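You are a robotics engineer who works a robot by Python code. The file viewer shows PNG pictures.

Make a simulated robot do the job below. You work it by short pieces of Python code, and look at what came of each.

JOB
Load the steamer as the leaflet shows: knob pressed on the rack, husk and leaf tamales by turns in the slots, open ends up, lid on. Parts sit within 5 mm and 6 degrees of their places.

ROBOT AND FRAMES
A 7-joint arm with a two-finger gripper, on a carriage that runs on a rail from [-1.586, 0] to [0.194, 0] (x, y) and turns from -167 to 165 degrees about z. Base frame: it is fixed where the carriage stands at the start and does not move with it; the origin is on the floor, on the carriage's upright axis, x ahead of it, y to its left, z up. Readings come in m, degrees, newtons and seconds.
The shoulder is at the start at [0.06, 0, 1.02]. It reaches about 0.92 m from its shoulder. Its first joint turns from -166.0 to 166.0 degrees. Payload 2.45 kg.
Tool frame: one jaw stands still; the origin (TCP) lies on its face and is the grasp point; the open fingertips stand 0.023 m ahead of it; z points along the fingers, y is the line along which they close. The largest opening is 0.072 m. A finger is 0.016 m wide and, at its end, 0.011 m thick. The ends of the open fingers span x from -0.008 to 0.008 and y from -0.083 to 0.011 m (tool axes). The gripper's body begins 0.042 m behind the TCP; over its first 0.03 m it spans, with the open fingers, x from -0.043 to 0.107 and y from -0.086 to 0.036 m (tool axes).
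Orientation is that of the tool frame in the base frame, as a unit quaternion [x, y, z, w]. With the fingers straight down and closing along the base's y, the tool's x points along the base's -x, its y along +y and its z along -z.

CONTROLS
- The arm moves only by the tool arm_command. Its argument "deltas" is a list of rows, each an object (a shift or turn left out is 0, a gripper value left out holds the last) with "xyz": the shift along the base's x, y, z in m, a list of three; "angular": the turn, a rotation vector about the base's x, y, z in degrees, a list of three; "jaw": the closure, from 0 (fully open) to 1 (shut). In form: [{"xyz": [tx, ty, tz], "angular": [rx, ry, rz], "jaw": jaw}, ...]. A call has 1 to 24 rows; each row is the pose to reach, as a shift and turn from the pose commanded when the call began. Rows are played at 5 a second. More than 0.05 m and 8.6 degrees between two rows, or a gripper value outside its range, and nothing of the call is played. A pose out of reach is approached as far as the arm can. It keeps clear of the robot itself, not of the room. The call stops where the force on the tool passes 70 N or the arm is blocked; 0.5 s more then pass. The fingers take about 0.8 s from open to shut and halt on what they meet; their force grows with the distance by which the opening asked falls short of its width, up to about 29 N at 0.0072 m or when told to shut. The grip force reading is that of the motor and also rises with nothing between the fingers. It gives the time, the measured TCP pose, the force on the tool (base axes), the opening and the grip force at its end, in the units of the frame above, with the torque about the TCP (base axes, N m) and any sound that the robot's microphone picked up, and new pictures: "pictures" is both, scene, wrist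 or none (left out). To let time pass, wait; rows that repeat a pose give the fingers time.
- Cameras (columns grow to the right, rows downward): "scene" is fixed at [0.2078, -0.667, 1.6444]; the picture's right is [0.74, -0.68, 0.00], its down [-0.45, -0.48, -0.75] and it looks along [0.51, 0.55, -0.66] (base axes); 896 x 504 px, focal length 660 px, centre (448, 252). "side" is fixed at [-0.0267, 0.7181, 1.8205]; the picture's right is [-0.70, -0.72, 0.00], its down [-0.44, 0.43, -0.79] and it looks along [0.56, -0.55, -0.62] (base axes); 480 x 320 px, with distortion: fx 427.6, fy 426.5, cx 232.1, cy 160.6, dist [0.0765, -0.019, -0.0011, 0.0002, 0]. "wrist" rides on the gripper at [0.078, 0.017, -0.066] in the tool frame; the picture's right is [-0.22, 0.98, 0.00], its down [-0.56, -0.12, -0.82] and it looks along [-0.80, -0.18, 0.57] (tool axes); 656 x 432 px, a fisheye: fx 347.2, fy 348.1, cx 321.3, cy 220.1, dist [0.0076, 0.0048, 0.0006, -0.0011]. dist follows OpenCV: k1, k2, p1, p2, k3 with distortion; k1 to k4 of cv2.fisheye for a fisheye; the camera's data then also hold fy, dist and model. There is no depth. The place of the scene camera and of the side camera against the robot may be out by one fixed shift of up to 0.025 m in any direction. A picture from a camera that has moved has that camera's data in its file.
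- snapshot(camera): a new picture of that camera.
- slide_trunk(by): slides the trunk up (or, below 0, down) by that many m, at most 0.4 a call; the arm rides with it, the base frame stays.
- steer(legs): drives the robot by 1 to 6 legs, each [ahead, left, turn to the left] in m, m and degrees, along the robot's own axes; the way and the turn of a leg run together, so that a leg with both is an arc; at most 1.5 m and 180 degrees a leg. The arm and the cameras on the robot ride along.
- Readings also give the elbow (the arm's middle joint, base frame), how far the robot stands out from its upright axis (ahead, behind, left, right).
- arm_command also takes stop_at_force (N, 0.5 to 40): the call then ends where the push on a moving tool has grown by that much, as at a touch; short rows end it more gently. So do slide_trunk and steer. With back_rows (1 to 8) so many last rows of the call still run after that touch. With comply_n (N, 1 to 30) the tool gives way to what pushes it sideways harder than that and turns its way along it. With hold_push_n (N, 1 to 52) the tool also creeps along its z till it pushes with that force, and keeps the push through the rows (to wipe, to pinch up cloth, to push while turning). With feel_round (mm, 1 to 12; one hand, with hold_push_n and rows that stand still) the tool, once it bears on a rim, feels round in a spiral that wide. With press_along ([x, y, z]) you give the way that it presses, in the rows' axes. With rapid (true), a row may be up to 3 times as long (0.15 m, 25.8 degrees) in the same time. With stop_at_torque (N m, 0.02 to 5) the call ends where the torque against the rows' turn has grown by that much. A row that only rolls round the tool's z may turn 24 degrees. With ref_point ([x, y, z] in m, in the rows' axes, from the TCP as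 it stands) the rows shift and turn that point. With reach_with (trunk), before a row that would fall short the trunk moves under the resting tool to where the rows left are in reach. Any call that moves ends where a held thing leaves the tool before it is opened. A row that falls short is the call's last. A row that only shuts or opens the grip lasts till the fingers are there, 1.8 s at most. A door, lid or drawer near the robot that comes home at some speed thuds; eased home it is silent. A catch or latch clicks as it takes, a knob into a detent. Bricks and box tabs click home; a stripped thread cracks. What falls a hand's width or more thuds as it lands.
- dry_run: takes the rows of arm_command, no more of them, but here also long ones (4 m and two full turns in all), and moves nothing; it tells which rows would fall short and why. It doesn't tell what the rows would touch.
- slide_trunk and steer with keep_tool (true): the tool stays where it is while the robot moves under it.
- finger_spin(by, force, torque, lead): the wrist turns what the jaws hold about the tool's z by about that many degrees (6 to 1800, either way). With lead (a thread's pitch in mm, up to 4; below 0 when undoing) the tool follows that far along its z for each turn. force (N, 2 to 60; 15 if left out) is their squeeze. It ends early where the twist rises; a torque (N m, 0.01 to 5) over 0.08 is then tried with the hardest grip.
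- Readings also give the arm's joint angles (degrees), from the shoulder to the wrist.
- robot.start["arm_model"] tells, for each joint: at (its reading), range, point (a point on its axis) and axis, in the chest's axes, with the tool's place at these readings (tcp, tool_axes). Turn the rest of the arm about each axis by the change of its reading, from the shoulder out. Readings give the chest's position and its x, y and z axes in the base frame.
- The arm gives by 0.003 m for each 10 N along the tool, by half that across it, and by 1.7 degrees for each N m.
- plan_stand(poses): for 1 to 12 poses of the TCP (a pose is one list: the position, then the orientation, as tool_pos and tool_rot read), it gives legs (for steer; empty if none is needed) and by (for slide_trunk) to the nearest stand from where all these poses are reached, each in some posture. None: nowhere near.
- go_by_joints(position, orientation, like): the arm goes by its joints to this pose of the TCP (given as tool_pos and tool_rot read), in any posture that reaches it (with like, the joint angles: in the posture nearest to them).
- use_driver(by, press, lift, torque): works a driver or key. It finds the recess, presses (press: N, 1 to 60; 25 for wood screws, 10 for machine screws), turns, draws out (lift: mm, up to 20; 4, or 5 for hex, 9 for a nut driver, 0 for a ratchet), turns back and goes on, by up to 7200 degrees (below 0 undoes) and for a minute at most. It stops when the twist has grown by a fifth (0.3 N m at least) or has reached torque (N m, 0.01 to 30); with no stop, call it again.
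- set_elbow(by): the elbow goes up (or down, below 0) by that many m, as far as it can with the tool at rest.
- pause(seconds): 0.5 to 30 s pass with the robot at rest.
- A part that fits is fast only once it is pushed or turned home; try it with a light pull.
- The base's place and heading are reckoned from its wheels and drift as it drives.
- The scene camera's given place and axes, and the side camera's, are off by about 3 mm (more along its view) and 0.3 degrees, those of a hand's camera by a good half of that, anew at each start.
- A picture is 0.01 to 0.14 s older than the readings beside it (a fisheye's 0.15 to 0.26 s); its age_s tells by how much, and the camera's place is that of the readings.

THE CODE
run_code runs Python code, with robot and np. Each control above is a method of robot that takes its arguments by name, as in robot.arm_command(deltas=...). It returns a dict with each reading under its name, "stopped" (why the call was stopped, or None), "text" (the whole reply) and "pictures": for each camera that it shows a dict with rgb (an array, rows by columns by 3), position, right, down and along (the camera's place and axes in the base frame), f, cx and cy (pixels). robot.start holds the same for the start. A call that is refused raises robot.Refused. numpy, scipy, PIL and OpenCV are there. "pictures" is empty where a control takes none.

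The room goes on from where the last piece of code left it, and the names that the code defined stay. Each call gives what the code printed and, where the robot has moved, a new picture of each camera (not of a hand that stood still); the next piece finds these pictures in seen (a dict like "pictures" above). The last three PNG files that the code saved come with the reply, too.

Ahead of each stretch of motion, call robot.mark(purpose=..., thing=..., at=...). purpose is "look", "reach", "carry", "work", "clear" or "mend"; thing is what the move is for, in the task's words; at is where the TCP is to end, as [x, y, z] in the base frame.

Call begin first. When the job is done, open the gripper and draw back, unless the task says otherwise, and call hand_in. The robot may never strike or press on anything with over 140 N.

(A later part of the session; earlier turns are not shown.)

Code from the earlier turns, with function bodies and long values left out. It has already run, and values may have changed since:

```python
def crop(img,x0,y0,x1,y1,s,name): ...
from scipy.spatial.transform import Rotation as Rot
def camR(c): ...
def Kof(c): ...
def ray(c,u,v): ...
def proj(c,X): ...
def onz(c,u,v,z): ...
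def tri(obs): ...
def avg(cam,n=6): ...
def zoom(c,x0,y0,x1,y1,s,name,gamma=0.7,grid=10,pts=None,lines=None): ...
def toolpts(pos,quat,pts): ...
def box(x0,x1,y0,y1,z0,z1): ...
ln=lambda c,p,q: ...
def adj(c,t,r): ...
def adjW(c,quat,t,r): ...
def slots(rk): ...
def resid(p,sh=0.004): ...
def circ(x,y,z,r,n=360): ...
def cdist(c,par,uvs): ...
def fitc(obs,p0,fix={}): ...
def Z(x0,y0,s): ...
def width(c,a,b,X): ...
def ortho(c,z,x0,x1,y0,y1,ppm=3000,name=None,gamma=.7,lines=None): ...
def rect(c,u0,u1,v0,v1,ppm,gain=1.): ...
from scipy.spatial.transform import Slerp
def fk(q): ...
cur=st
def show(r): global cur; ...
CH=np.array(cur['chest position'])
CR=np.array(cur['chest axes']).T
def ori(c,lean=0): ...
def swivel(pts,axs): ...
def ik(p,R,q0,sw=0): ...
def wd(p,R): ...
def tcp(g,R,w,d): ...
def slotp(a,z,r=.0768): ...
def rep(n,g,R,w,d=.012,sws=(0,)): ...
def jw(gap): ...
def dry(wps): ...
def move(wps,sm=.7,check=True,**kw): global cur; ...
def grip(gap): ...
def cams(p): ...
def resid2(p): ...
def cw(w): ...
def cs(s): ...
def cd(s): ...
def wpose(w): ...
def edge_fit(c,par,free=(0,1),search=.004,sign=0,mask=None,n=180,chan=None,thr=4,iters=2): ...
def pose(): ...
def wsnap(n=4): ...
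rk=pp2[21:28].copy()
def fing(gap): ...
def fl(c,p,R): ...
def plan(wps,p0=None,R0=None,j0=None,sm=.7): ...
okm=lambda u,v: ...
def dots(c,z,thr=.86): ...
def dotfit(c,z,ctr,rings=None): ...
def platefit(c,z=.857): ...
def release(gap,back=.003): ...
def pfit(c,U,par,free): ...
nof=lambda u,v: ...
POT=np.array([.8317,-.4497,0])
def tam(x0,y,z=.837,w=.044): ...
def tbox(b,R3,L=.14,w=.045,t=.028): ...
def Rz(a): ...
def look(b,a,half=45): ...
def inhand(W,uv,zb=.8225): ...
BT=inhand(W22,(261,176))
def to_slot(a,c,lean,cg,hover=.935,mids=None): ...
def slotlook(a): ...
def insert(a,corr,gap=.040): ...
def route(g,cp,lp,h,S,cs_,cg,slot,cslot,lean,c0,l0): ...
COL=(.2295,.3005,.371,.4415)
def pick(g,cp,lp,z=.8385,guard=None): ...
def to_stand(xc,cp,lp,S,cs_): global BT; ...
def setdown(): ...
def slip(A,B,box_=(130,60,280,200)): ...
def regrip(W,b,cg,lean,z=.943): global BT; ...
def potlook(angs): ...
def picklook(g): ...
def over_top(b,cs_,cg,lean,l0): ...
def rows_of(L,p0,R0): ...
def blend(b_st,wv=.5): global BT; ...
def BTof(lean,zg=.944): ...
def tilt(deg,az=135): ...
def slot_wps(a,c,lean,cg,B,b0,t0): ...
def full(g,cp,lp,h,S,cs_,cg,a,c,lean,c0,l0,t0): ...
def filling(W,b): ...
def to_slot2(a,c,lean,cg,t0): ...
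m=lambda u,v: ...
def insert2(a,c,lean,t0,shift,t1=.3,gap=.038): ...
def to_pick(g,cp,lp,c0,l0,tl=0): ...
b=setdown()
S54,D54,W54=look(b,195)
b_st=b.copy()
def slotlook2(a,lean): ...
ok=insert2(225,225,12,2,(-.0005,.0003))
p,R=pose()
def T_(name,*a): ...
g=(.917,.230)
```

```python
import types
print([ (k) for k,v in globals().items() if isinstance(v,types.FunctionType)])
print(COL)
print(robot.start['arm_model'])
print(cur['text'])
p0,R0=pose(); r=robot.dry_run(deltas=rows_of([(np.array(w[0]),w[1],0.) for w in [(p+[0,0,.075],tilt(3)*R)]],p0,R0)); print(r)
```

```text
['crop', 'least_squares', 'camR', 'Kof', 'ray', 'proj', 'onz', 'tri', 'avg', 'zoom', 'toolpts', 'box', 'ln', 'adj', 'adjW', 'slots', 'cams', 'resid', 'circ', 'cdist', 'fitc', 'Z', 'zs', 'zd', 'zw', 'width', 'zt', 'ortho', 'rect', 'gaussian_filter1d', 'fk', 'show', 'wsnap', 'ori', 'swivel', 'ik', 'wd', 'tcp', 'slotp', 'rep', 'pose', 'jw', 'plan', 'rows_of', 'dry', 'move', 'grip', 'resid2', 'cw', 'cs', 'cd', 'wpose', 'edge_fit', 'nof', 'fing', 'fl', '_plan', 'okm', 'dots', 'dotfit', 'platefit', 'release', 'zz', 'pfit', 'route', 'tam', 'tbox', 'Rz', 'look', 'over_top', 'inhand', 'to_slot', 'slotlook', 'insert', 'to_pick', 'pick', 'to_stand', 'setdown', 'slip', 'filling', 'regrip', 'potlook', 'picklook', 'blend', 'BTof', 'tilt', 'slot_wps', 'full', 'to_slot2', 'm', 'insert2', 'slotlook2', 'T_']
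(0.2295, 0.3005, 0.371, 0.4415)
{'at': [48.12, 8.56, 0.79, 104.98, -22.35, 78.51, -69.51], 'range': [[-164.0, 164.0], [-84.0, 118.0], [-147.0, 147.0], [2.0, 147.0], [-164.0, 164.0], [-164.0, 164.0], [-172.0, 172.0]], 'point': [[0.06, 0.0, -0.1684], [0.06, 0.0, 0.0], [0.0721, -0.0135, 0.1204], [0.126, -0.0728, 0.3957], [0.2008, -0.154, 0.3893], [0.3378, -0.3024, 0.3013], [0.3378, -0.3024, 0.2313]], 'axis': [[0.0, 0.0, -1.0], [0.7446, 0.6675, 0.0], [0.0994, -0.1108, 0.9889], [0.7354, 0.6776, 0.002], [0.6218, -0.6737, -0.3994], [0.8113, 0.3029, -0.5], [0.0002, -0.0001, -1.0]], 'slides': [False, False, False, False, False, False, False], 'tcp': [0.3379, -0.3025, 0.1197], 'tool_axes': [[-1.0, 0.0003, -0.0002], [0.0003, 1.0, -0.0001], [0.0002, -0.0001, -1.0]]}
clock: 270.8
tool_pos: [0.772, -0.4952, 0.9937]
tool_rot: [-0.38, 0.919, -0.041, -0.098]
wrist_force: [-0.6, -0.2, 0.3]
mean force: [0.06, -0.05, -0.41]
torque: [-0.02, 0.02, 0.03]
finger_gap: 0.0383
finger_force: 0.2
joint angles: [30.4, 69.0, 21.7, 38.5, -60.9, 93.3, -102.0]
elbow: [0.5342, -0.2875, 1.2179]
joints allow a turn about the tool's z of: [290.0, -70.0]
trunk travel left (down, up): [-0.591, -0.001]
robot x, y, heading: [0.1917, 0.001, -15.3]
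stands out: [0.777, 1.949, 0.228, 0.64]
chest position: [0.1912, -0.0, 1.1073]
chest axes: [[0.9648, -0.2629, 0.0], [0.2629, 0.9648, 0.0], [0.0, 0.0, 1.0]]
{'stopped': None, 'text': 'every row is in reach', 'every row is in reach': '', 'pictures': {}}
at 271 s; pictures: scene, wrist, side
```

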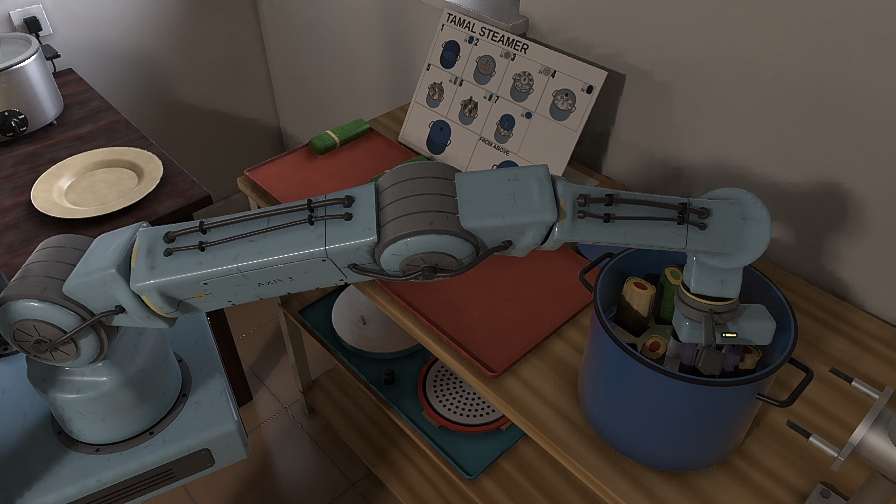

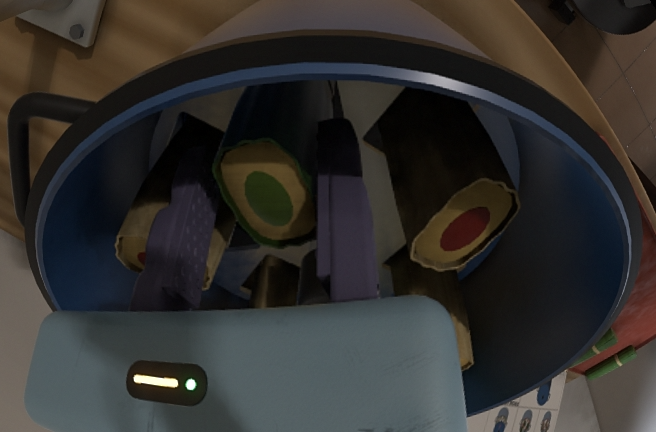

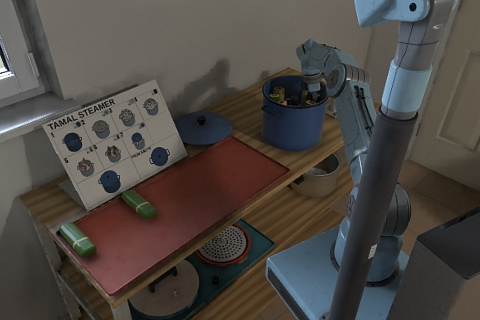

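```python
print(CH,CR)
q0=np.array(cur['joint angles']); a_,b_,pts,axs=fk(q0); sw0=swivel(pts,axs); print('swivel',sw0)
def jpath(W,sw,q=None):
    q=np.array(cur['joint angles']) if q is None else q; p0,R0=pose()
    for i,w in enumerate(W):
        p1,R1=np.array(w[0]),w[1]; n=6
        for t in np.arange(1,n+1)/n:
            q,e=ik(p0+(p1-p0)*t,Slerp([0,1],Rot.concatenate([R0,R1]))(t),q,sw)
        pts=fk(q)[2]; el=CR@pts[3]+CH; w5=CR@pts[5]+CH
        print(i,q.round(0),'err %.1f'%e,'elbow',el.round(3),'wrist',w5.round(3),'wd %.3f'%wd(p1,R1)); p0,R0=p1,R1
for cp,cs_,cg,c in[(0,45,-45,-45),(360,405,315,315),(360,420,330,315)]:
    for sw in (sw0,):
        print(cp,cs_,cg,'sw',sw); jpath([(p+[0,0,.075],tilt(3)*R)]+full(g,cp,-3,.0845,(.81,.05),cs_,cg,315,c,38,225,12,0),sw)
```

```text
[0.1912 0.0006 1.1069] [[ 0.9649  0.2625  0.0001]
 [-0.2625  0.9649  0.    ]
 [-0.0001  0.      1.    ]]
swivel 20.274688810099608
0 45 -45 sw 20.274688810099608
0 [  31.   62.   23.   40.  -62.   96. -103.] err 0.0 elbow [ 0.521 -0.276  1.263] wrist [ 0.791 -0.458  1.244] wd 0.713
1 [ 11.  43.  30.  82. -38.  73.  53.] err 0.0 elbow [ 0.528 -0.131  1.381] wrist [ 0.827 -0.105  1.253] wd 0.603
2 [-27.  76.  21.  39. -45.  84. 182.] err 0.0 elbow [0.639 0.082 1.173] wrist [0.927 0.207 1.083] wd 0.714
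3 [-28.  81.  20.  37. -44.  80. 182.] err 0.0 elbow [0.643 0.086 1.137] wrist [0.927 0.207 1.032] wd 0.718
4 [-27.  76.  21.  39. -45.  83. 182.] err 0.0 elbow [0.64  0.082 1.17 ] wrist [0.927 0.207 1.078] wd 0.714
5 [  -6.   49.   28.  102. -114.   11.  267.] err 0.0 elbow [ 0.575 -0.048  1.35 ] wrist [0.765 0.075 1.115] wd 0.523
6 [  12.   65.   21.  112. -266.   80.  333.] err 0.0 elbow [ 0.594 -0.181  1.247] wrist [ 0.689 -0.103  0.945] wd 0.477
7 [  12.   69.   20.  110. -267.   82.  331.] err 0.0 elbow [ 0.604 -0.181  1.22 ] wrist [ 0.689 -0.103  0.915] wd 0.488
8 [  15.   51.   26.  116. -257.   55.  350.] err 0.0 elbow [ 0.55  -0.169  1.335] wrist [ 0.696 -0.096  1.052] wd 0.457
9 [   4.   41.   32.  126. -169.   51.  315.] err 0.0 elbow [ 0.532 -0.09   1.391] wrist [0.651 0.027 1.111] wd 0.405
10 [  -9.   43.   31.  111. -104.   61.  295.] err 0.0 elbow [ 0.548 -0.027  1.384] wrist [0.71  0.118 1.141] wd 0.481
11 [ -12.   48.   28.  110. -108.   60.  301.] err 0.0 elbow [ 0.574 -0.016  1.353] wrist [0.716 0.125 1.095] wd 0.488
12 [ -1.  34.  37. 109. -95.  62. 280.] err 0.0 elbow [ 0.501 -0.056  1.425] wrist [0.717 0.085 1.224] wd 0.492
13 [ 31.  28.  42. 100. -78.  48. 244.] err 0.0 elbow [ 0.418 -0.156  1.45 ] wrist [ 0.717 -0.155  1.319] wd 0.532
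14 [ 35.  44.  28.  68. -54.  45. 203.] err 0.0 elbow [ 0.46  -0.237  1.376] wrist [ 0.75  -0.372  1.314] wd 0.649
15 [ 30.  57.  24.  45. -48.  52. 189.] err 0.0 elbow [ 0.513 -0.261  1.297] wrist [ 0.792 -0.429  1.282] wd 0.705
16 [ 31.  60.  23.  52. -51.  42. 198.] err 0.0 elbow [ 0.515 -0.272  1.279] wrist [ 0.792 -0.429  1.209] wd 0.691
17 [ 31.  65.  22.  55. -56.  33. 209.] err 0.0 elbow [ 0.525 -0.283  1.243] wrist [ 0.793 -0.429  1.127] wd 0.683
360 405 315 sw 20.274688810099608
0 [  31.   62.   23.   40.  -62.   96. -103.] err 0.0 elbow [ 0.521 -0.276  1.263] wrist [ 0.791 -0.458  1.244] wd 0.713
1 [  16.   37.   34.   96.  -47.   63. -115.] err 0.0 elbow [ 0.491 -0.136  1.412] wrist [ 0.773 -0.095  1.253] wd 0.550
2 [ -27.   76.   21.   39.  -45.   84. -178.] err 0.0 elbow [0.639 0.082 1.173] wrist [0.927 0.207 1.083] wd 0.714
3 [ -28.   81.   20.   37.  -44.   80. -178.] err 0.0 elbow [0.643 0.086 1.137] wrist [0.927 0.207 1.032] wd 0.718
4 [ -27.   76.   21.   39.  -45.   83. -178.] err 0.0 elbow [0.64  0.082 1.17 ] wrist [0.927 0.207 1.078] wd 0.714
5 [  -6.   49.   28.  102. -114.   11.  -93.] err 0.0 elbow [ 0.575 -0.048  1.35 ] wrist [0.765 0.075 1.115] wd 0.523
6 [  12.   65.   21.  112. -266.   80.  -27.] err 0.0 elbow [ 0.594 -0.181  1.247] wrist [ 0.689 -0.103  0.945] wd 0.477
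7 [  12.   69.   20.  110. -267.   82.  -29.] err 0.0 elbow [ 0.604 -0.181  1.22 ] wrist [ 0.689 -0.103  0.915] wd 0.488
8 [  15.   51.   26.  116. -257.   55.  -10.] err 0.0 elbow [ 0.55  -0.169  1.335] wrist [ 0.696 -0.096  1.052] wd 0.457
9 [   4.   41.   32.  126. -169.   51.  -45.] err 0.0 elbow [ 0.532 -0.09   1.391] wrist [0.651 0.027 1.111] wd 0.405
10 [  -9.   43.   31.  111. -104.   61.  -65.] err 0.0 elbow [ 0.548 -0.027  1.384] wrist [0.71  0.118 1.141] wd 0.481
11 [ -12.   48.   28.  110. -108.   60.  -59.] err 0.0 elbow [ 0.574 -0.016  1.353] wrist [0.716 0.125 1.095] wd 0.488
12 [ -1.  34.  37. 109. -95.  62. -80.] err 0.0 elbow [ 0.501 -0.056  1.425] wrist [0.717 0.085 1.224] wd 0.492
13 [  31.   28.   42.  100.  -78.   48. -116.] err 0.0 elbow [ 0.418 -0.156  1.45 ] wrist [ 0.717 -0.155  1.319] wd 0.532
14 [  35.   44.   28.   68.  -54.   45. -157.] err 0.0 elbow [ 0.46  -0.237  1.376] wrist [ 0.75  -0.372  1.314] wd 0.649
15 [  30.   57.   24.   45.  -48.   52. -171.] err 0.0 elbow [ 0.513 -0.261  1.297] wrist [ 0.792 -0.429  1.282] wd 0.705
16 [  31.   60.   23.   52.  -51.   42. -162.] err 0.0 elbow [ 0.515 -0.272  1.279] wrist [ 0.792 -0.429  1.209] wd 0.691
17 [  31.   65.   22.   55.  -56.   33. -151.] err 0.0 elbow [ 0.525 -0.283  1.243] wrist [ 0.793 -0.429  1.127] wd 0.683
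360 420 330 sw 20.274688810099608
0 [  31.   62.   23.   40.  -62.   96. -103.] err 0.0 elbow [ 0.521 -0.276  1.263] wrist [ 0.791 -0.458  1.244] wd 0.713
1 [  16.   37.   34.   96.  -47.   63. -115.] err 0.0 elbow [ 0.491 -0.136  1.412] wrist [ 0.773 -0.095  1.253] wd 0.550
2 [ -27.   76.   21.   39.  -45.   84. -178.] err 0.0 elbow [0.639 0.082 1.173] wrist [0.927 0.207 1.083] wd 0.714
3 [ -28.   81.   20.   37.  -44.   80. -178.] err 0.0 elbow [0.643 0.086 1.137] wrist [0.927 0.207 1.032] wd 0.718
4 [ -27.   76.   21.   39.  -45.   83. -178.] err 0.0 elbow [0.64  0.082 1.17 ] wrist [0.927 0.207 1.078] wd 0.714
5 [  -5.   49.   27.  100.  -94.    5. -117.] err 0.0 elbow [ 0.576 -0.055  1.347] wrist [0.774 0.062 1.115] wd 0.530
6 [  13.   67.   21.  102. -286.   78.  -12.] err 0.0 elbow [ 0.596 -0.187  1.235] wrist [ 0.733 -0.129  0.945] wd 0.523
7 [  13.   70.   20.  100. -287.   79.  -14.] err 0.0 elbow [ 0.604 -0.187  1.209] wrist [ 0.733 -0.129  0.915] wd 0.533
8 [  15.   54.   25.  106. -285.   57.    7.] err 0.0 elbow [ 0.558 -0.176  1.319] wrist [ 0.737 -0.121  1.052] wd 0.503
9 [   9.   42.   31.  125. -190.   40.  -36.] err 0.0 elbow [ 0.526 -0.117  1.389] wrist [ 0.663 -0.013  1.111] wd 0.414
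10 [  -5.   41.   32.  115. -112.   51.  -66.] err 0.0 elbow [ 0.539 -0.047  1.392] wrist [0.695 0.09  1.141] wd 0.460
11 [  -8.   47.   28.  114. -119.   51.  -59.] err 0.0 elbow [ 0.567 -0.035  1.361] wrist [0.7   0.098 1.095] wd 0.465
12 [  3.  33.  38. 112. -98.  51. -84.] err 0.0 elbow [ 0.489 -0.071  1.432] wrist [0.702 0.063 1.224] wd 0.475
13 [  33.   28.   42.  101.  -75.   43. -121.] err 0.0 elbow [ 0.411 -0.16   1.452] wrist [ 0.709 -0.165  1.319] wd 0.528
14 [  35.   44.   28.   68.  -54.   45. -157.] err 0.0 elbow [ 0.46  -0.237  1.376] wrist [ 0.75  -0.372  1.314] wd 0.649
15 [  30.   57.   24.   45.  -48.   52. -171.] err 0.0 elbow [ 0.513 -0.261  1.297] wrist [ 0.792 -0.429  1.282] wd 0.705
16 [  31.   60.   23.   52.  -51.   42. -162.] err 0.0 elbow [ 0.515 -0.272  1.279] wrist [ 0.792 -0.429  1.209] wd 0.691
17 [  31.   65.   22.   55.  -56.   33. -151.] err 0.0 elbow [ 0.525 -0.283  1.243] wrist [ 0.793 -0.429  1.127] wd 0.683
at 271 s; pictures: none, as the robot has not moved
```

```python
for cp,cs_,cg,c,S in[(360,315,225,315,(.81,.05)),(360,240,330,315,(.79,.03)),(360,270,360,315,(.80,.03))]:
    for sw in (35,):
        print(cp,cs_,cg,'sw',sw); jpath([(p+[0,0,.075],tilt(3)*R)]+full(g,cp,-3,.0845,S,cs_,cg,315,c,38,225,12,0),sw)
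    T_('',g,cp,-3,.0845,S,cs_,cg,315,c,38,225,12,0)
```

```text
360 315 225 sw 35
0 [  35.   65.   38.   40.  -78.  101. -101.] err 0.0 elbow [ 0.51  -0.293  1.253] wrist [ 0.791 -0.458  1.244] wd 0.713
1 [  27.   44.   53.   96.  -64.   72. -106.] err 0.0 elbow [ 0.491 -0.191  1.384] wrist [ 0.773 -0.095  1.253] wd 0.550
2 [ -23.   78.   36.   39.  -61.   87. -175.] err 0.0 elbow [0.645 0.064 1.163] wrist [0.927 0.207 1.083] wd 0.714
3 [ -24.   83.   35.   37.  -60.   83. -174.] err 0.0 elbow [0.647 0.069 1.128] wrist [0.927 0.207 1.032] wd 0.718
4 [ -23.   78.   36.   39.  -61.   86. -175.] err 0.0 elbow [0.645 0.064 1.16 ] wrist [0.927 0.207 1.078] wd 0.714
5 [  -6.   55.   44.  100. -116.   63.  -82.] err 0.0 elbow [ 0.597 -0.043  1.317] wrist [0.747 0.164 1.115] wd 0.529
6 [ -13.   70.   35.  112. -188.  148.  -81.] err 0.0 elbow [ 0.642 -0.01   1.216] wrist [0.657 0.171 0.945] wd 0.477
7 [ -14.   74.   33.  110. -189.  148.  -79.] err 0.0 elbow [ 0.648 -0.004  1.19 ] wrist [0.657 0.171 0.915] wd 0.488
8 [  -7.   57.   43.  116. -159.  119.  -69.] err 0.0 elbow [ 0.606 -0.038  1.302] wrist [0.664 0.164 1.052] wd 0.455
9 [ -13.   59.   42.   87. -118.  125.  -70.] err 0.0 elbow [ 0.613 -0.001  1.29 ] wrist [0.787 0.209 1.111] wd 0.583
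10 [-11.  63.  40.  67. -88. 125. -50.] err 0.0 elbow [ 0.626 -0.016  1.263] wrist [0.878 0.15  1.141] wd 0.652
11 [-12.  68.  38.  66. -87. 120. -47.] err 0.0 elbow [ 0.636 -0.015  1.234] wrist [0.885 0.144 1.095] wd 0.655
12 [ -6.  55.  44.  72. -98. 129. -68.] err 0.0 elbow [ 0.596 -0.046  1.32 ] wrist [0.861 0.118 1.224] wd 0.637
13 [  29.   40.   55.   89. -101.   95.  -99.] err 0.0 elbow [ 0.472 -0.187  1.402] wrist [ 0.779 -0.114  1.319] wd 0.579
14 [  43.   48.   47.   68.  -74.   54. -150.] err 0.0 elbow [ 0.442 -0.273  1.357] wrist [ 0.75  -0.372  1.314] wd 0.649
15 [  35.   60.   40.   45.  -67.   57. -167.] err 0.0 elbow [ 0.502 -0.281  1.285] wrist [ 0.792 -0.429  1.282] wd 0.705
16 [  37.   63.   40.   52.  -71.   48. -156.] err 0.0 elbow [ 0.5   -0.295  1.264] wrist [ 0.792 -0.429  1.209] wd 0.691
17 [  37.   69.   38.   55.  -77.   41. -145.] err 0.0 elbow [ 0.507 -0.307  1.227] wrist [ 0.793 -0.429  1.127] wd 0.683
 (360,) ((0.81, 0.05), 315, 225, 315, 315, 38) -> every row is in reach

360 240 330 sw 35
0 [  35.   65.   38.   40.  -78.  101. -101.] err 0.0 elbow [ 0.51  -0.293  1.253] wrist [ 0.791 -0.458  1.244] wd 0.713
1 [  27.   44.   53.   96.  -64.   72. -106.] err 0.0 elbow [ 0.491 -0.191  1.384] wrist [ 0.773 -0.095  1.253] wd 0.550
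2 [ -23.   78.   36.   39.  -61.   87. -175.] err 0.0 elbow [0.645 0.064 1.163] wrist [0.927 0.207 1.083] wd 0.714
3 [ -24.   83.   35.   37.  -60.   83. -174.] err 0.0 elbow [0.647 0.069 1.128] wrist [0.927 0.207 1.032] wd 0.718
4 [ -23.   78.   36.   39.  -61.   86. -175.] err 0.0 elbow [0.645 0.064 1.16 ] wrist [0.927 0.207 1.078] wd 0.714
5 [ -14.   58.   42.   89. -106.   88.  -72.] err 0.0 elbow [0.61  0.004 1.296] wrist [0.776 0.22  1.115] wd 0.577
6 [ -34.   78.    2.   58. -139.  180. -120.] err 0.1 elbow [0.631 0.119 1.152] wrist [0.867 0.209 0.945] wd 0.677
7 [ -34.   82.    3.   55. -139.  180. -119.] err 0.1 elbow [0.634 0.118 1.125] wrist [0.867 0.209 0.915] wd 0.685
8 [ -22.   68.   26.   67. -146.  180. -110.] err 0.0 elbow [0.634 0.048 1.227] wrist [0.862 0.201 1.052] wd 0.653
9 [  -7.   54.   45.  104. -227.  246. -170.] err 0.0 elbow [ 0.596 -0.035  1.321] wrist [0.727 0.177 1.111] wd 0.515
10 [  11.   47.   51.  120. -267.  294. -216.] err 0.0 elbow [ 0.544 -0.126  1.366] wrist [0.676 0.07  1.141] wd 0.436
11 [   7.   52.   47.  119. -273.  293. -210.] err 0.0 elbow [ 0.572 -0.115  1.335] wrist [0.68  0.078 1.095] wd 0.441
12 [  20.   40.   60.  117. -255.  294. -230.] err 0.0 elbow [ 0.491 -0.147  1.408] wrist [0.682 0.043 1.224] wd 0.453
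13 [  45.   36.   63.  101. -241.  303. -269.] err 0.0 elbow [ 0.405 -0.218  1.425] wrist [ 0.709 -0.165  1.319] wd 0.528
14 [  43.   48.   47.   68. -226.  306. -302.] err 0.0 elbow [ 0.442 -0.273  1.357] wrist [ 0.75  -0.372  1.314] wd 0.649
15 [  35.   60.   40.   45. -216.  303. -316.] err 0.0 elbow [ 0.502 -0.281  1.285] wrist [ 0.792 -0.429  1.282] wd 0.705
16 [  37.   63.   40.   52. -226.  312. -311.] err 0.0 elbow [ 0.5   -0.295  1.264] wrist [ 0.792 -0.429  1.209] wd 0.691
17 [  37.   69.   38.   55. -236.  319. -304.] err 0.0 elbow [ 0.507 -0.307  1.227] wrist [ 0.793 -0.429  1.127] wd 0.683
 (360,) ((0.79, 0.03), 240, 330, 315, 315, 38) -> every row is in reach

360 270 360 sw 35
0 [  35.   65.   38.   40.  -78.  101. -101.] err 0.0 elbow [ 0.51  -0.293  1.253] wrist [ 0.791 -0.458  1.244] wd 0.713
1 [  27.   44.   53.   96.  -64.   72. -106.] err 0.0 elbow [ 0.491 -0.191  1.384] wrist [ 0.773 -0.095  1.253] wd 0.550
2 [ -23.   78.   36.   39.  -61.   87. -175.] err 0.0 elbow [0.645 0.064 1.163] wrist [0.927 0.207 1.083] wd 0.714
3 [ -24.   83.   35.   37.  -60.   83. -174.] err 0.0 elbow [0.647 0.069 1.128] wrist [0.927 0.207 1.032] wd 0.718
4 [ -23.   78.   36.   39.  -61.   86. -175.] err 0.0 elbow [0.645 0.064 1.16 ] wrist [0.927 0.207 1.078] wd 0.714
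5 [ -11.   57.   43.   95. -111.   78.  -75.] err 0.0 elbow [ 0.604 -0.016  1.307] wrist [0.76  0.196 1.115] wd 0.553
6 [ -21.   74.   31.   82. -177.  180. -110.] err 0.0 elbow [0.645 0.047 1.185] wrist [0.777 0.223 0.945] wd 0.602
7 [ -21.   78.   31.   80. -178.  180. -109.] err 0.0 elbow [0.649 0.047 1.158] wrist [0.777 0.223 0.915] wd 0.611
8 [ -15.   64.   39.   89. -201.  211. -142.] err 0.0 elbow [0.627 0.009 1.257] wrist [0.777 0.214 1.052] wd 0.579
9 [   1.   51.   48.  118. -260.  265. -187.] err 0.0 elbow [ 0.574 -0.08   1.344] wrist [0.672 0.126 1.111] wd 0.446
10 [  19.   47.   52.  121. -289.  319. -243.] err 0.0 elbow [ 0.524 -0.168  1.367] wrist [0.681 0.007 1.141] wd 0.434
11 [  15.   52.   47.  121. -298.  316. -234.] err 0.0 elbow [ 0.553 -0.16   1.337] wrist [0.681 0.016 1.095] wd 0.433
12 [  28.   39.   61.  118. -267.  317. -258.] err 0.0 elbow [ 0.47  -0.176  1.409] wrist [ 0.68  -0.009  1.224] wd 0.447
13 [  48.   36.   63.  101. -240.  314. -287.] err 0.0 elbow [ 0.392 -0.225  1.426] wrist [ 0.698 -0.187  1.319] wd 0.525
14 [  43.   48.   47.   68. -226.  306. -302.] err 0.0 elbow [ 0.442 -0.273  1.357] wrist [ 0.75  -0.372  1.314] wd 0.649
15 [  35.   60.   40.   45. -216.  303. -316.] err 0.0 elbow [ 0.502 -0.281  1.285] wrist [ 0.792 -0.429  1.282] wd 0.705
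16 [  37.   63.   40.   52. -226.  312. -311.] err 0.0 elbow [ 0.5   -0.295  1.264] wrist [ 0.792 -0.429  1.209] wd 0.691
17 [  37.   69.   38.   55. -236.  319. -304.] err 0.0 elbow [ 0.507 -0.307  1.227] wrist [ 0.793 -0.429  1.127] wd 0.683
 (360,) ((0.8, 0.03), 270, 360, 315, 315, 38) -> every row is in reach
at 271 s; pictures: scene, wrist, side
```

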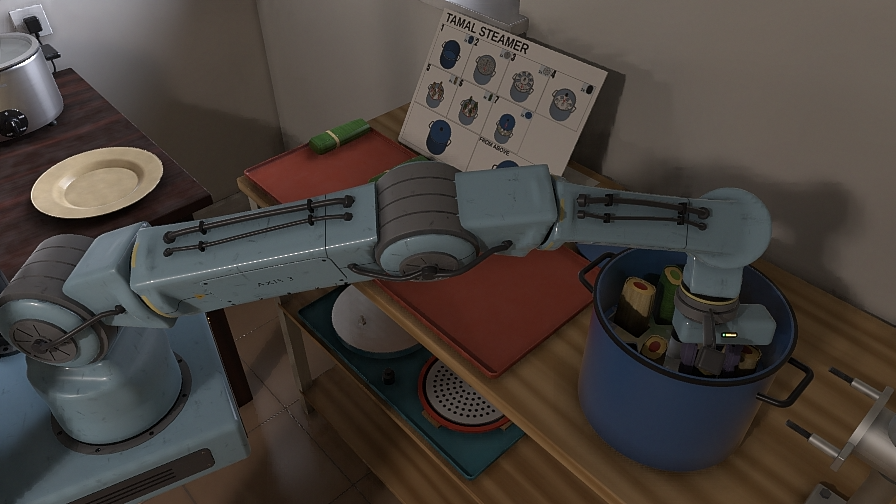

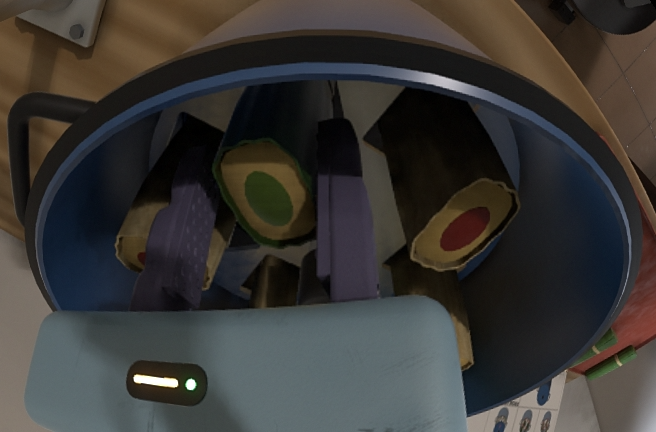

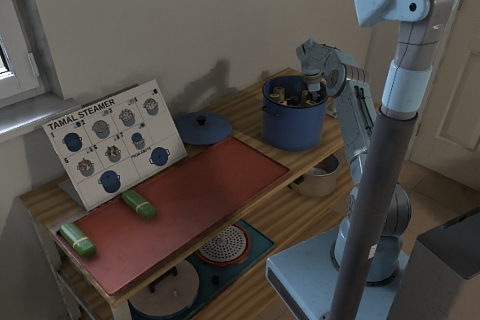

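```python
g=(.917,.230); r=to_pick(g,360,-3,225,12,tl=3); W=picklook(g); S=potlook([0,45,90,180,225,270])
```

```text
{'stopped': None, 'clock': 277.5, 'tool_pos': [0.9197, 0.2, 0.9028], 'tool_rot': [1.0, 0.0, -0.03, 0.0], 'wrist_force': [0.2, -0.2, -0.2], 'torque': [0.02, 0.01, 0.01], 'finger_gap': 0.0556, 'finger_force': 0.1, 'joint angles': [-18.5, 82.2, 56.5, 38.9, -84.7, 94.5, -173.0], 'elbow': [0.6526, 0.036, 1.1391], 'chest position': [0.1912, 0.0007, 1.1071]}
  > joints allow a turn about the tool's z of: [340.0, 0.0]
  rows 29 err mm [0.5 0.3 0.4] deg [0.   0.41 0.03]
cam [0.9998 0.185  0.9622]
at 277 s; pictures: scene, wrist, side, a.png, c.png
```

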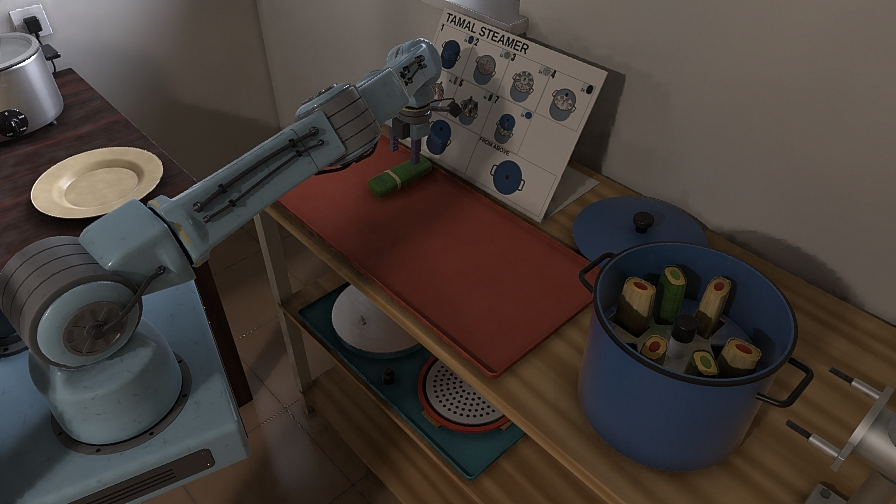

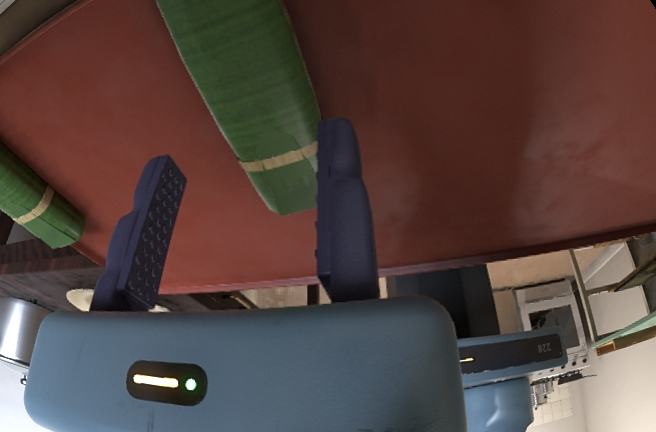

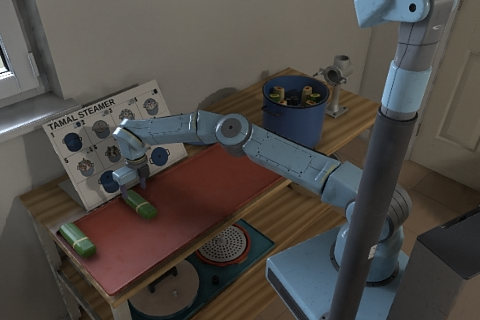

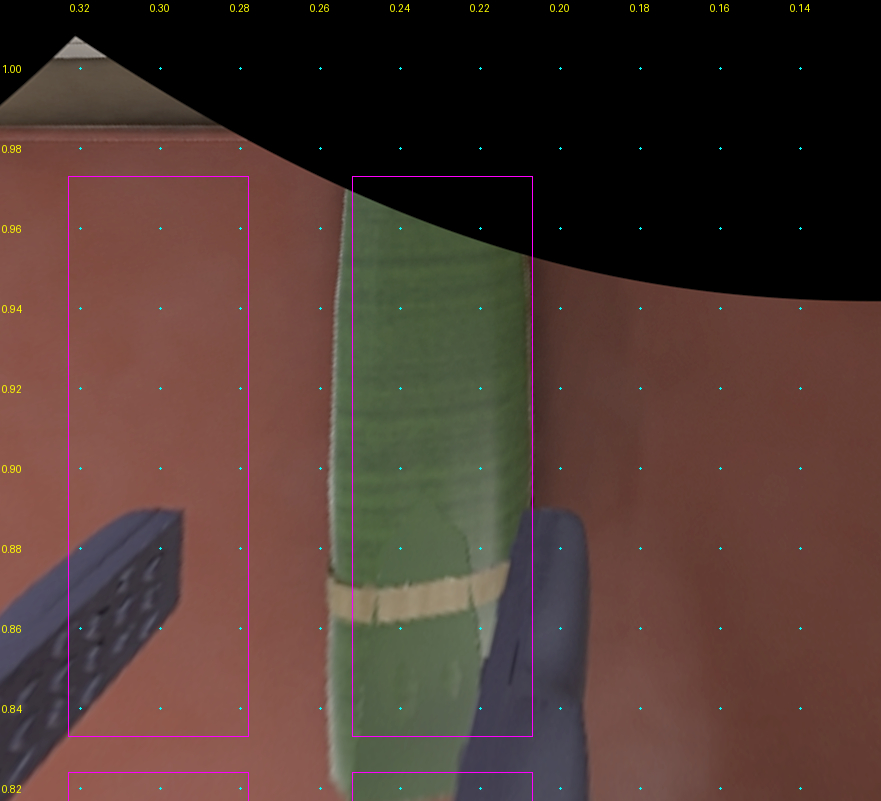

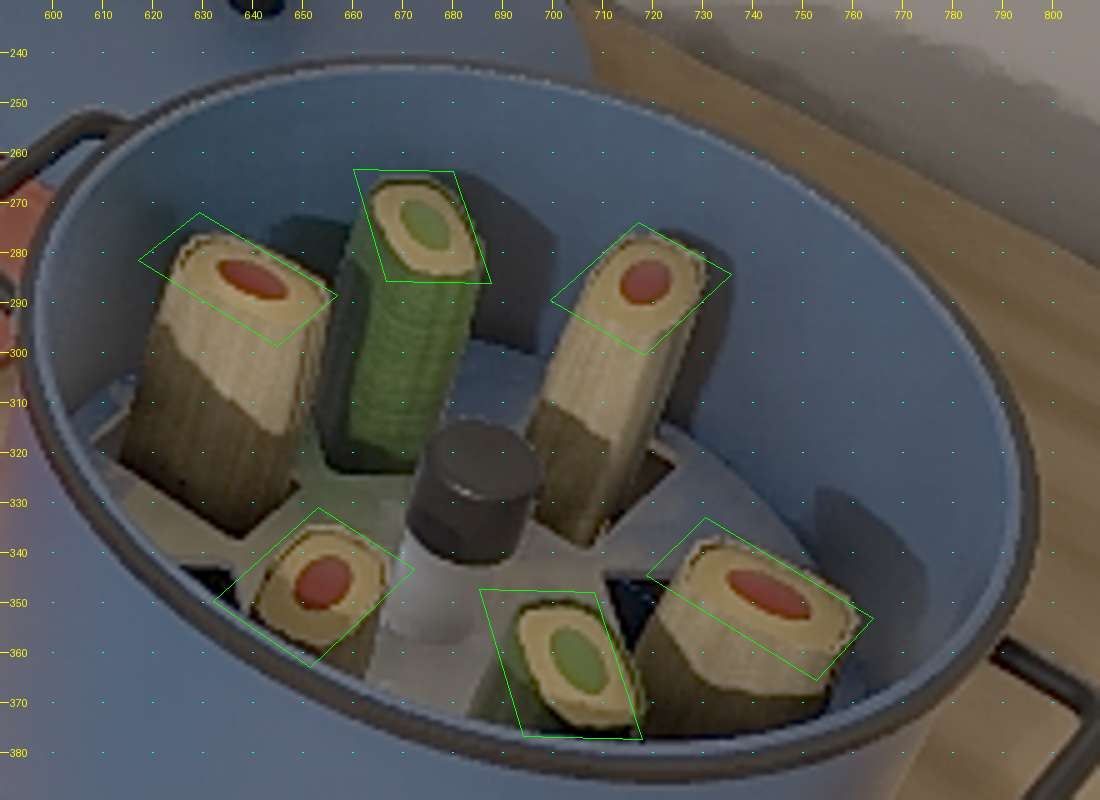

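```python
g=(.917,.2307)
for S,cs_,cg in [((.81,.05),405,315),((.81,.05),420,330),((.81,.05),315,225),((.81,.05),300,210),((.82,.10),420,330),((.82,.10),435,345)]:
    t=dry(full(g,360,-3,.0845,S,cs_,cg,315,315,38,225,12,0)[2:]); print(S,cs_,cg,t[:300])
```

```text
(0.81, 0.05) 405 315 would fall short: row 7, 8 (row 7: joint 5 at its end (1 is at the shoulder); short by 0.01 m and 23.0 degrees; another posture of the arm reaches the last pose; with reach_with the robot looks for a place from which the rows are in reach)
(0.81, 0.05) 420 330 every row is in reach
(0.81, 0.05) 315 225 every row is in reach
(0.81, 0.05) 300 210 every row is in reach
(0.82, 0.1) 420 330 every row is in reach
(0.82, 0.1) 435 345 every row is in reach
at 277 s; pictures: scene, wrist, side
```

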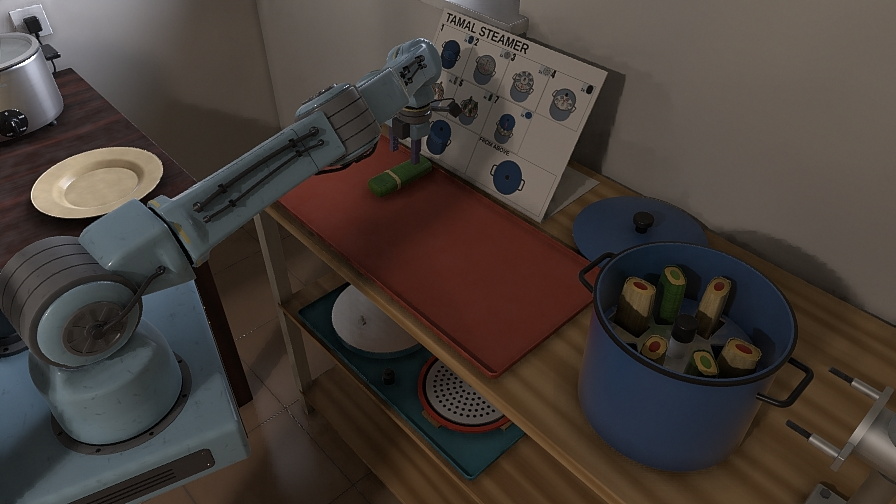

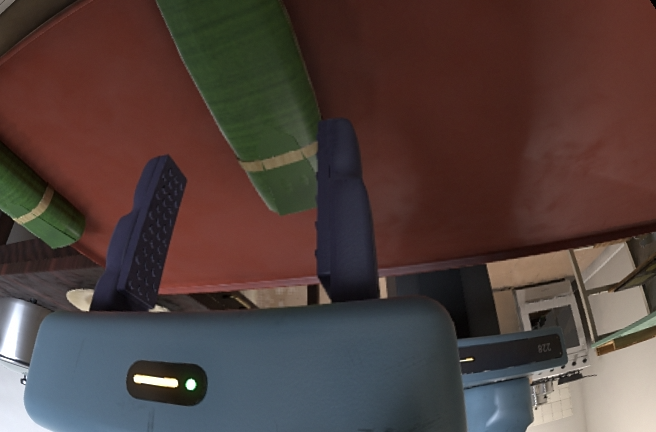

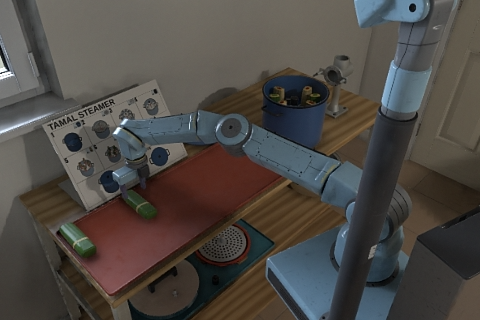

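```python
pick(g,360,-3); Wa=wsnap(); print(cur['finger_gap'])
assert .040<cur['finger_gap']<.048
r=to_stand(.8325,360,-3,(.82,.10),420); Wb=wsnap(); slip(Wa,Wb); print(BT)
```

```text
{'stopped': None, 'clock': 279.1, 'tool_pos': [0.9184, 0.202, 0.8527], 'tool_rot': [1.0, 0.0, -0.023, -0.001], 'wrist_force': [-0.3, 0.1, 0.2], 'torque': [-0.04, -0.03, -0.01], 'finger_gap': 0.0556, 'finger_force': 0.1, 'joint angles': [-19.4, 86.4, 55.6, 37.6, -84.1, 89.3, -170.9], 'elbow': [0.6526, 0.0448, 1.112], 'chest position': [0.1911, 0.0005, 1.1071]}
  > joints allow a turn about the tool's z of: [340.0, 0.0]
  rows 8 err mm [-1.  -1.6  0.3] deg [ 0.09 -0.36  0.  ]
{'stopped': None, 'clock': 279.9, 'tool_pos': [0.9184, 0.2023, 0.8528], 'tool_rot': [1.0, 0.0, -0.023, -0.001], 'wrist_force': [0.3, 0.8, 0.0], 'torque': [-0.01, -0.02, 0.0], 'finger_gap': 0.0447, 'finger_force': 25.8, 'joint angles': [-19.4, 86.4, 55.6, 37.6, -84.1, 89.3, -170.9], 'elbow': [0.6526, 0.0448, 1.112], 'chest position': [0.1911, 0.0006, 1.1071]}
  > mean force: [0.06, 0.25, 0.09]
  > joints allow a turn about the tool's z of: [340.0, 0.0]
0.0447
{'stopped': None, 'clock': 284.4, 'tool_pos': [0.834, 0.0742, 0.9147], 'tool_rot': [0.63, 0.362, 0.596, -0.343], 'wrist_force': [-0.1, 0.6, -2.0], 'torque': [-0.03, 0.0, -0.04], 'finger_gap': 0.0447, 'finger_force': 25.7, 'joint angles': [36.6, 101.9, 73.2, 100.0, -138.5, -15.6, -140.0], 'elbow': [0.5235, -0.3047, 1.0125], 'chest position': [0.1913, 0.0, 1.1077]}
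  > joints allow a turn about the tool's z of: [330.0, -50.0]
  rows 22 err mm [ 0.4  0.8 -0.4] deg [-0.12  0.05 -0.19]
[-0.0834 -0.0223  0.018 ]
at 284 s; pictures: scene, wrist, side, s.png
```

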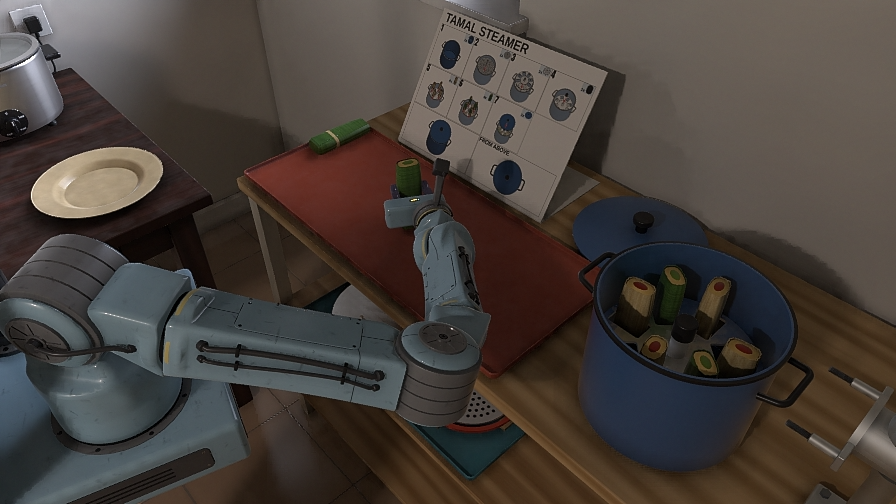

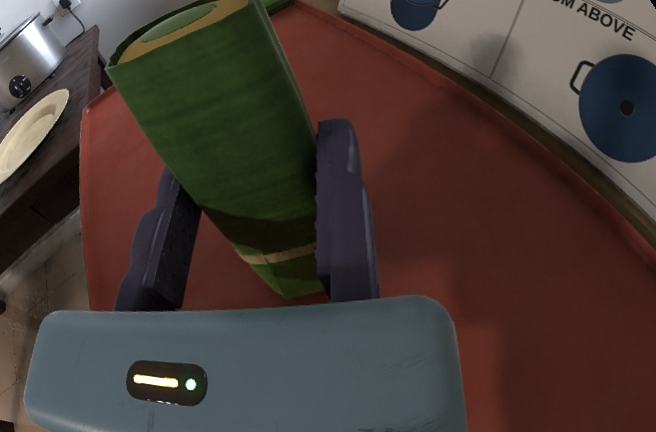

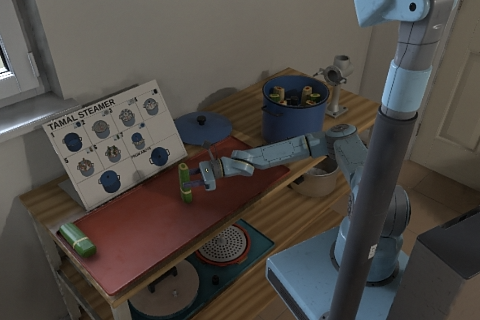

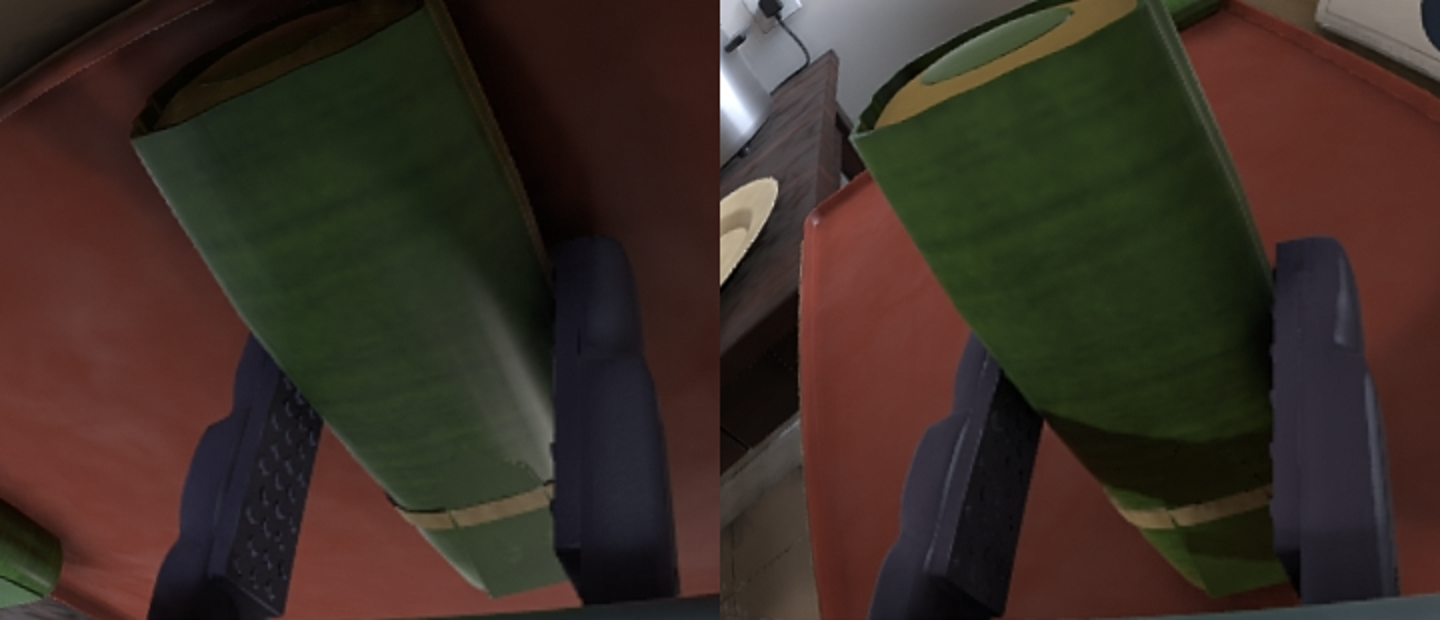

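```python
t=dry(full(g,360,-3,.0845,(.82,.10),420,330,315,315,38,225,12,0)[6:]); print(t); assert 'every row' in t
b=setdown(); r=over_top(b,420,330,38,87); S,D,W=look(b,330); print(filling(W,b))
```

```text
every row is in reach
{'stopped': "stopped in row 5: the force on the tool changed by as much as was asked; the commanded pose now lies on the row's line, as far along as the tool got", 'clock': 285.9, 'tool_pos': [0.8353, 0.0755, 0.9098], 'tool_rot': [0.629, 0.363, 0.596, -0.344], 'wrist_force': [0.2, 0.0, 0.4], 'torque': [0.03, -0.02, -0.04], 'finger_gap': 0.0447, 'finger_force': 26.0, 'joint angles': [36.6, 102.5, 72.9, 99.6, -138.6, -15.9, -140.3], 'elbow': [0.5204, -0.3032, 1.0096], 'chest position': [0.1913, 0.0, 1.1077]}
  > joints allow a turn about the tool's z of: [330.0, -50.0]
  > stopped in row 5: the force on the tool changed by as much as was asked; the commanded pose now lies on the row's line, as far along as the tool got
bottom [0.8214 0.102  0.8236]
{'stopped': None, 'clock': 286.4, 'tool_pos': [0.8339, 0.0758, 0.9115], 'tool_rot': [0.629, 0.363, 0.595, -0.344], 'wrist_force': [-0.5, -0.5, -0.3], 'torque': [0.0, -0.01, 0.01], 'finger_gap': 0.0576, 'finger_force': 0.0, 'joint angles': [36.6, 102.4, 73.0, 99.7, -138.5, -15.8, -140.3], 'elbow': [0.5208, -0.3053, 1.0122], 'chest position': [0.1913, 0.0, 1.1077]}
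  > mean force: [-0.02, 0.15, -0.25]
  > joints allow a turn about the tool's z of: [330.0, -50.0]
{'stopped': None, 'clock': 290.8, 'tool_pos': [0.8055, 0.0828, 0.9979], 'tool_rot': [0.913, -0.244, 0.315, 0.087], 'wrist_force': [-0.1, 0.2, -0.3], 'torque': [0.01, -0.01, 0.0], 'finger_gap': 0.0485, 'finger_force': 0.0, 'joint angles': [10.9, 67.6, 73.7, 110.1, -140.2, 99.9, -94.0], 'elbow': [0.6085, -0.1486, 1.2514], 'chest position': [0.1913, 0.0001, 1.1075]}
  > joints allow a turn about the tool's z of: [280.0, -100.0]
  rows 21 err mm [ 0.3  0.1 -1.1] deg [-0.35  0.07 -0.01]
filling [272.9 165.9] [  33   48 1143] pred (np.int64(272), np.int64(164))
[272.8793 165.8539]
at 291 s; pictures: scene, wrist, side, a.png, c.png
```

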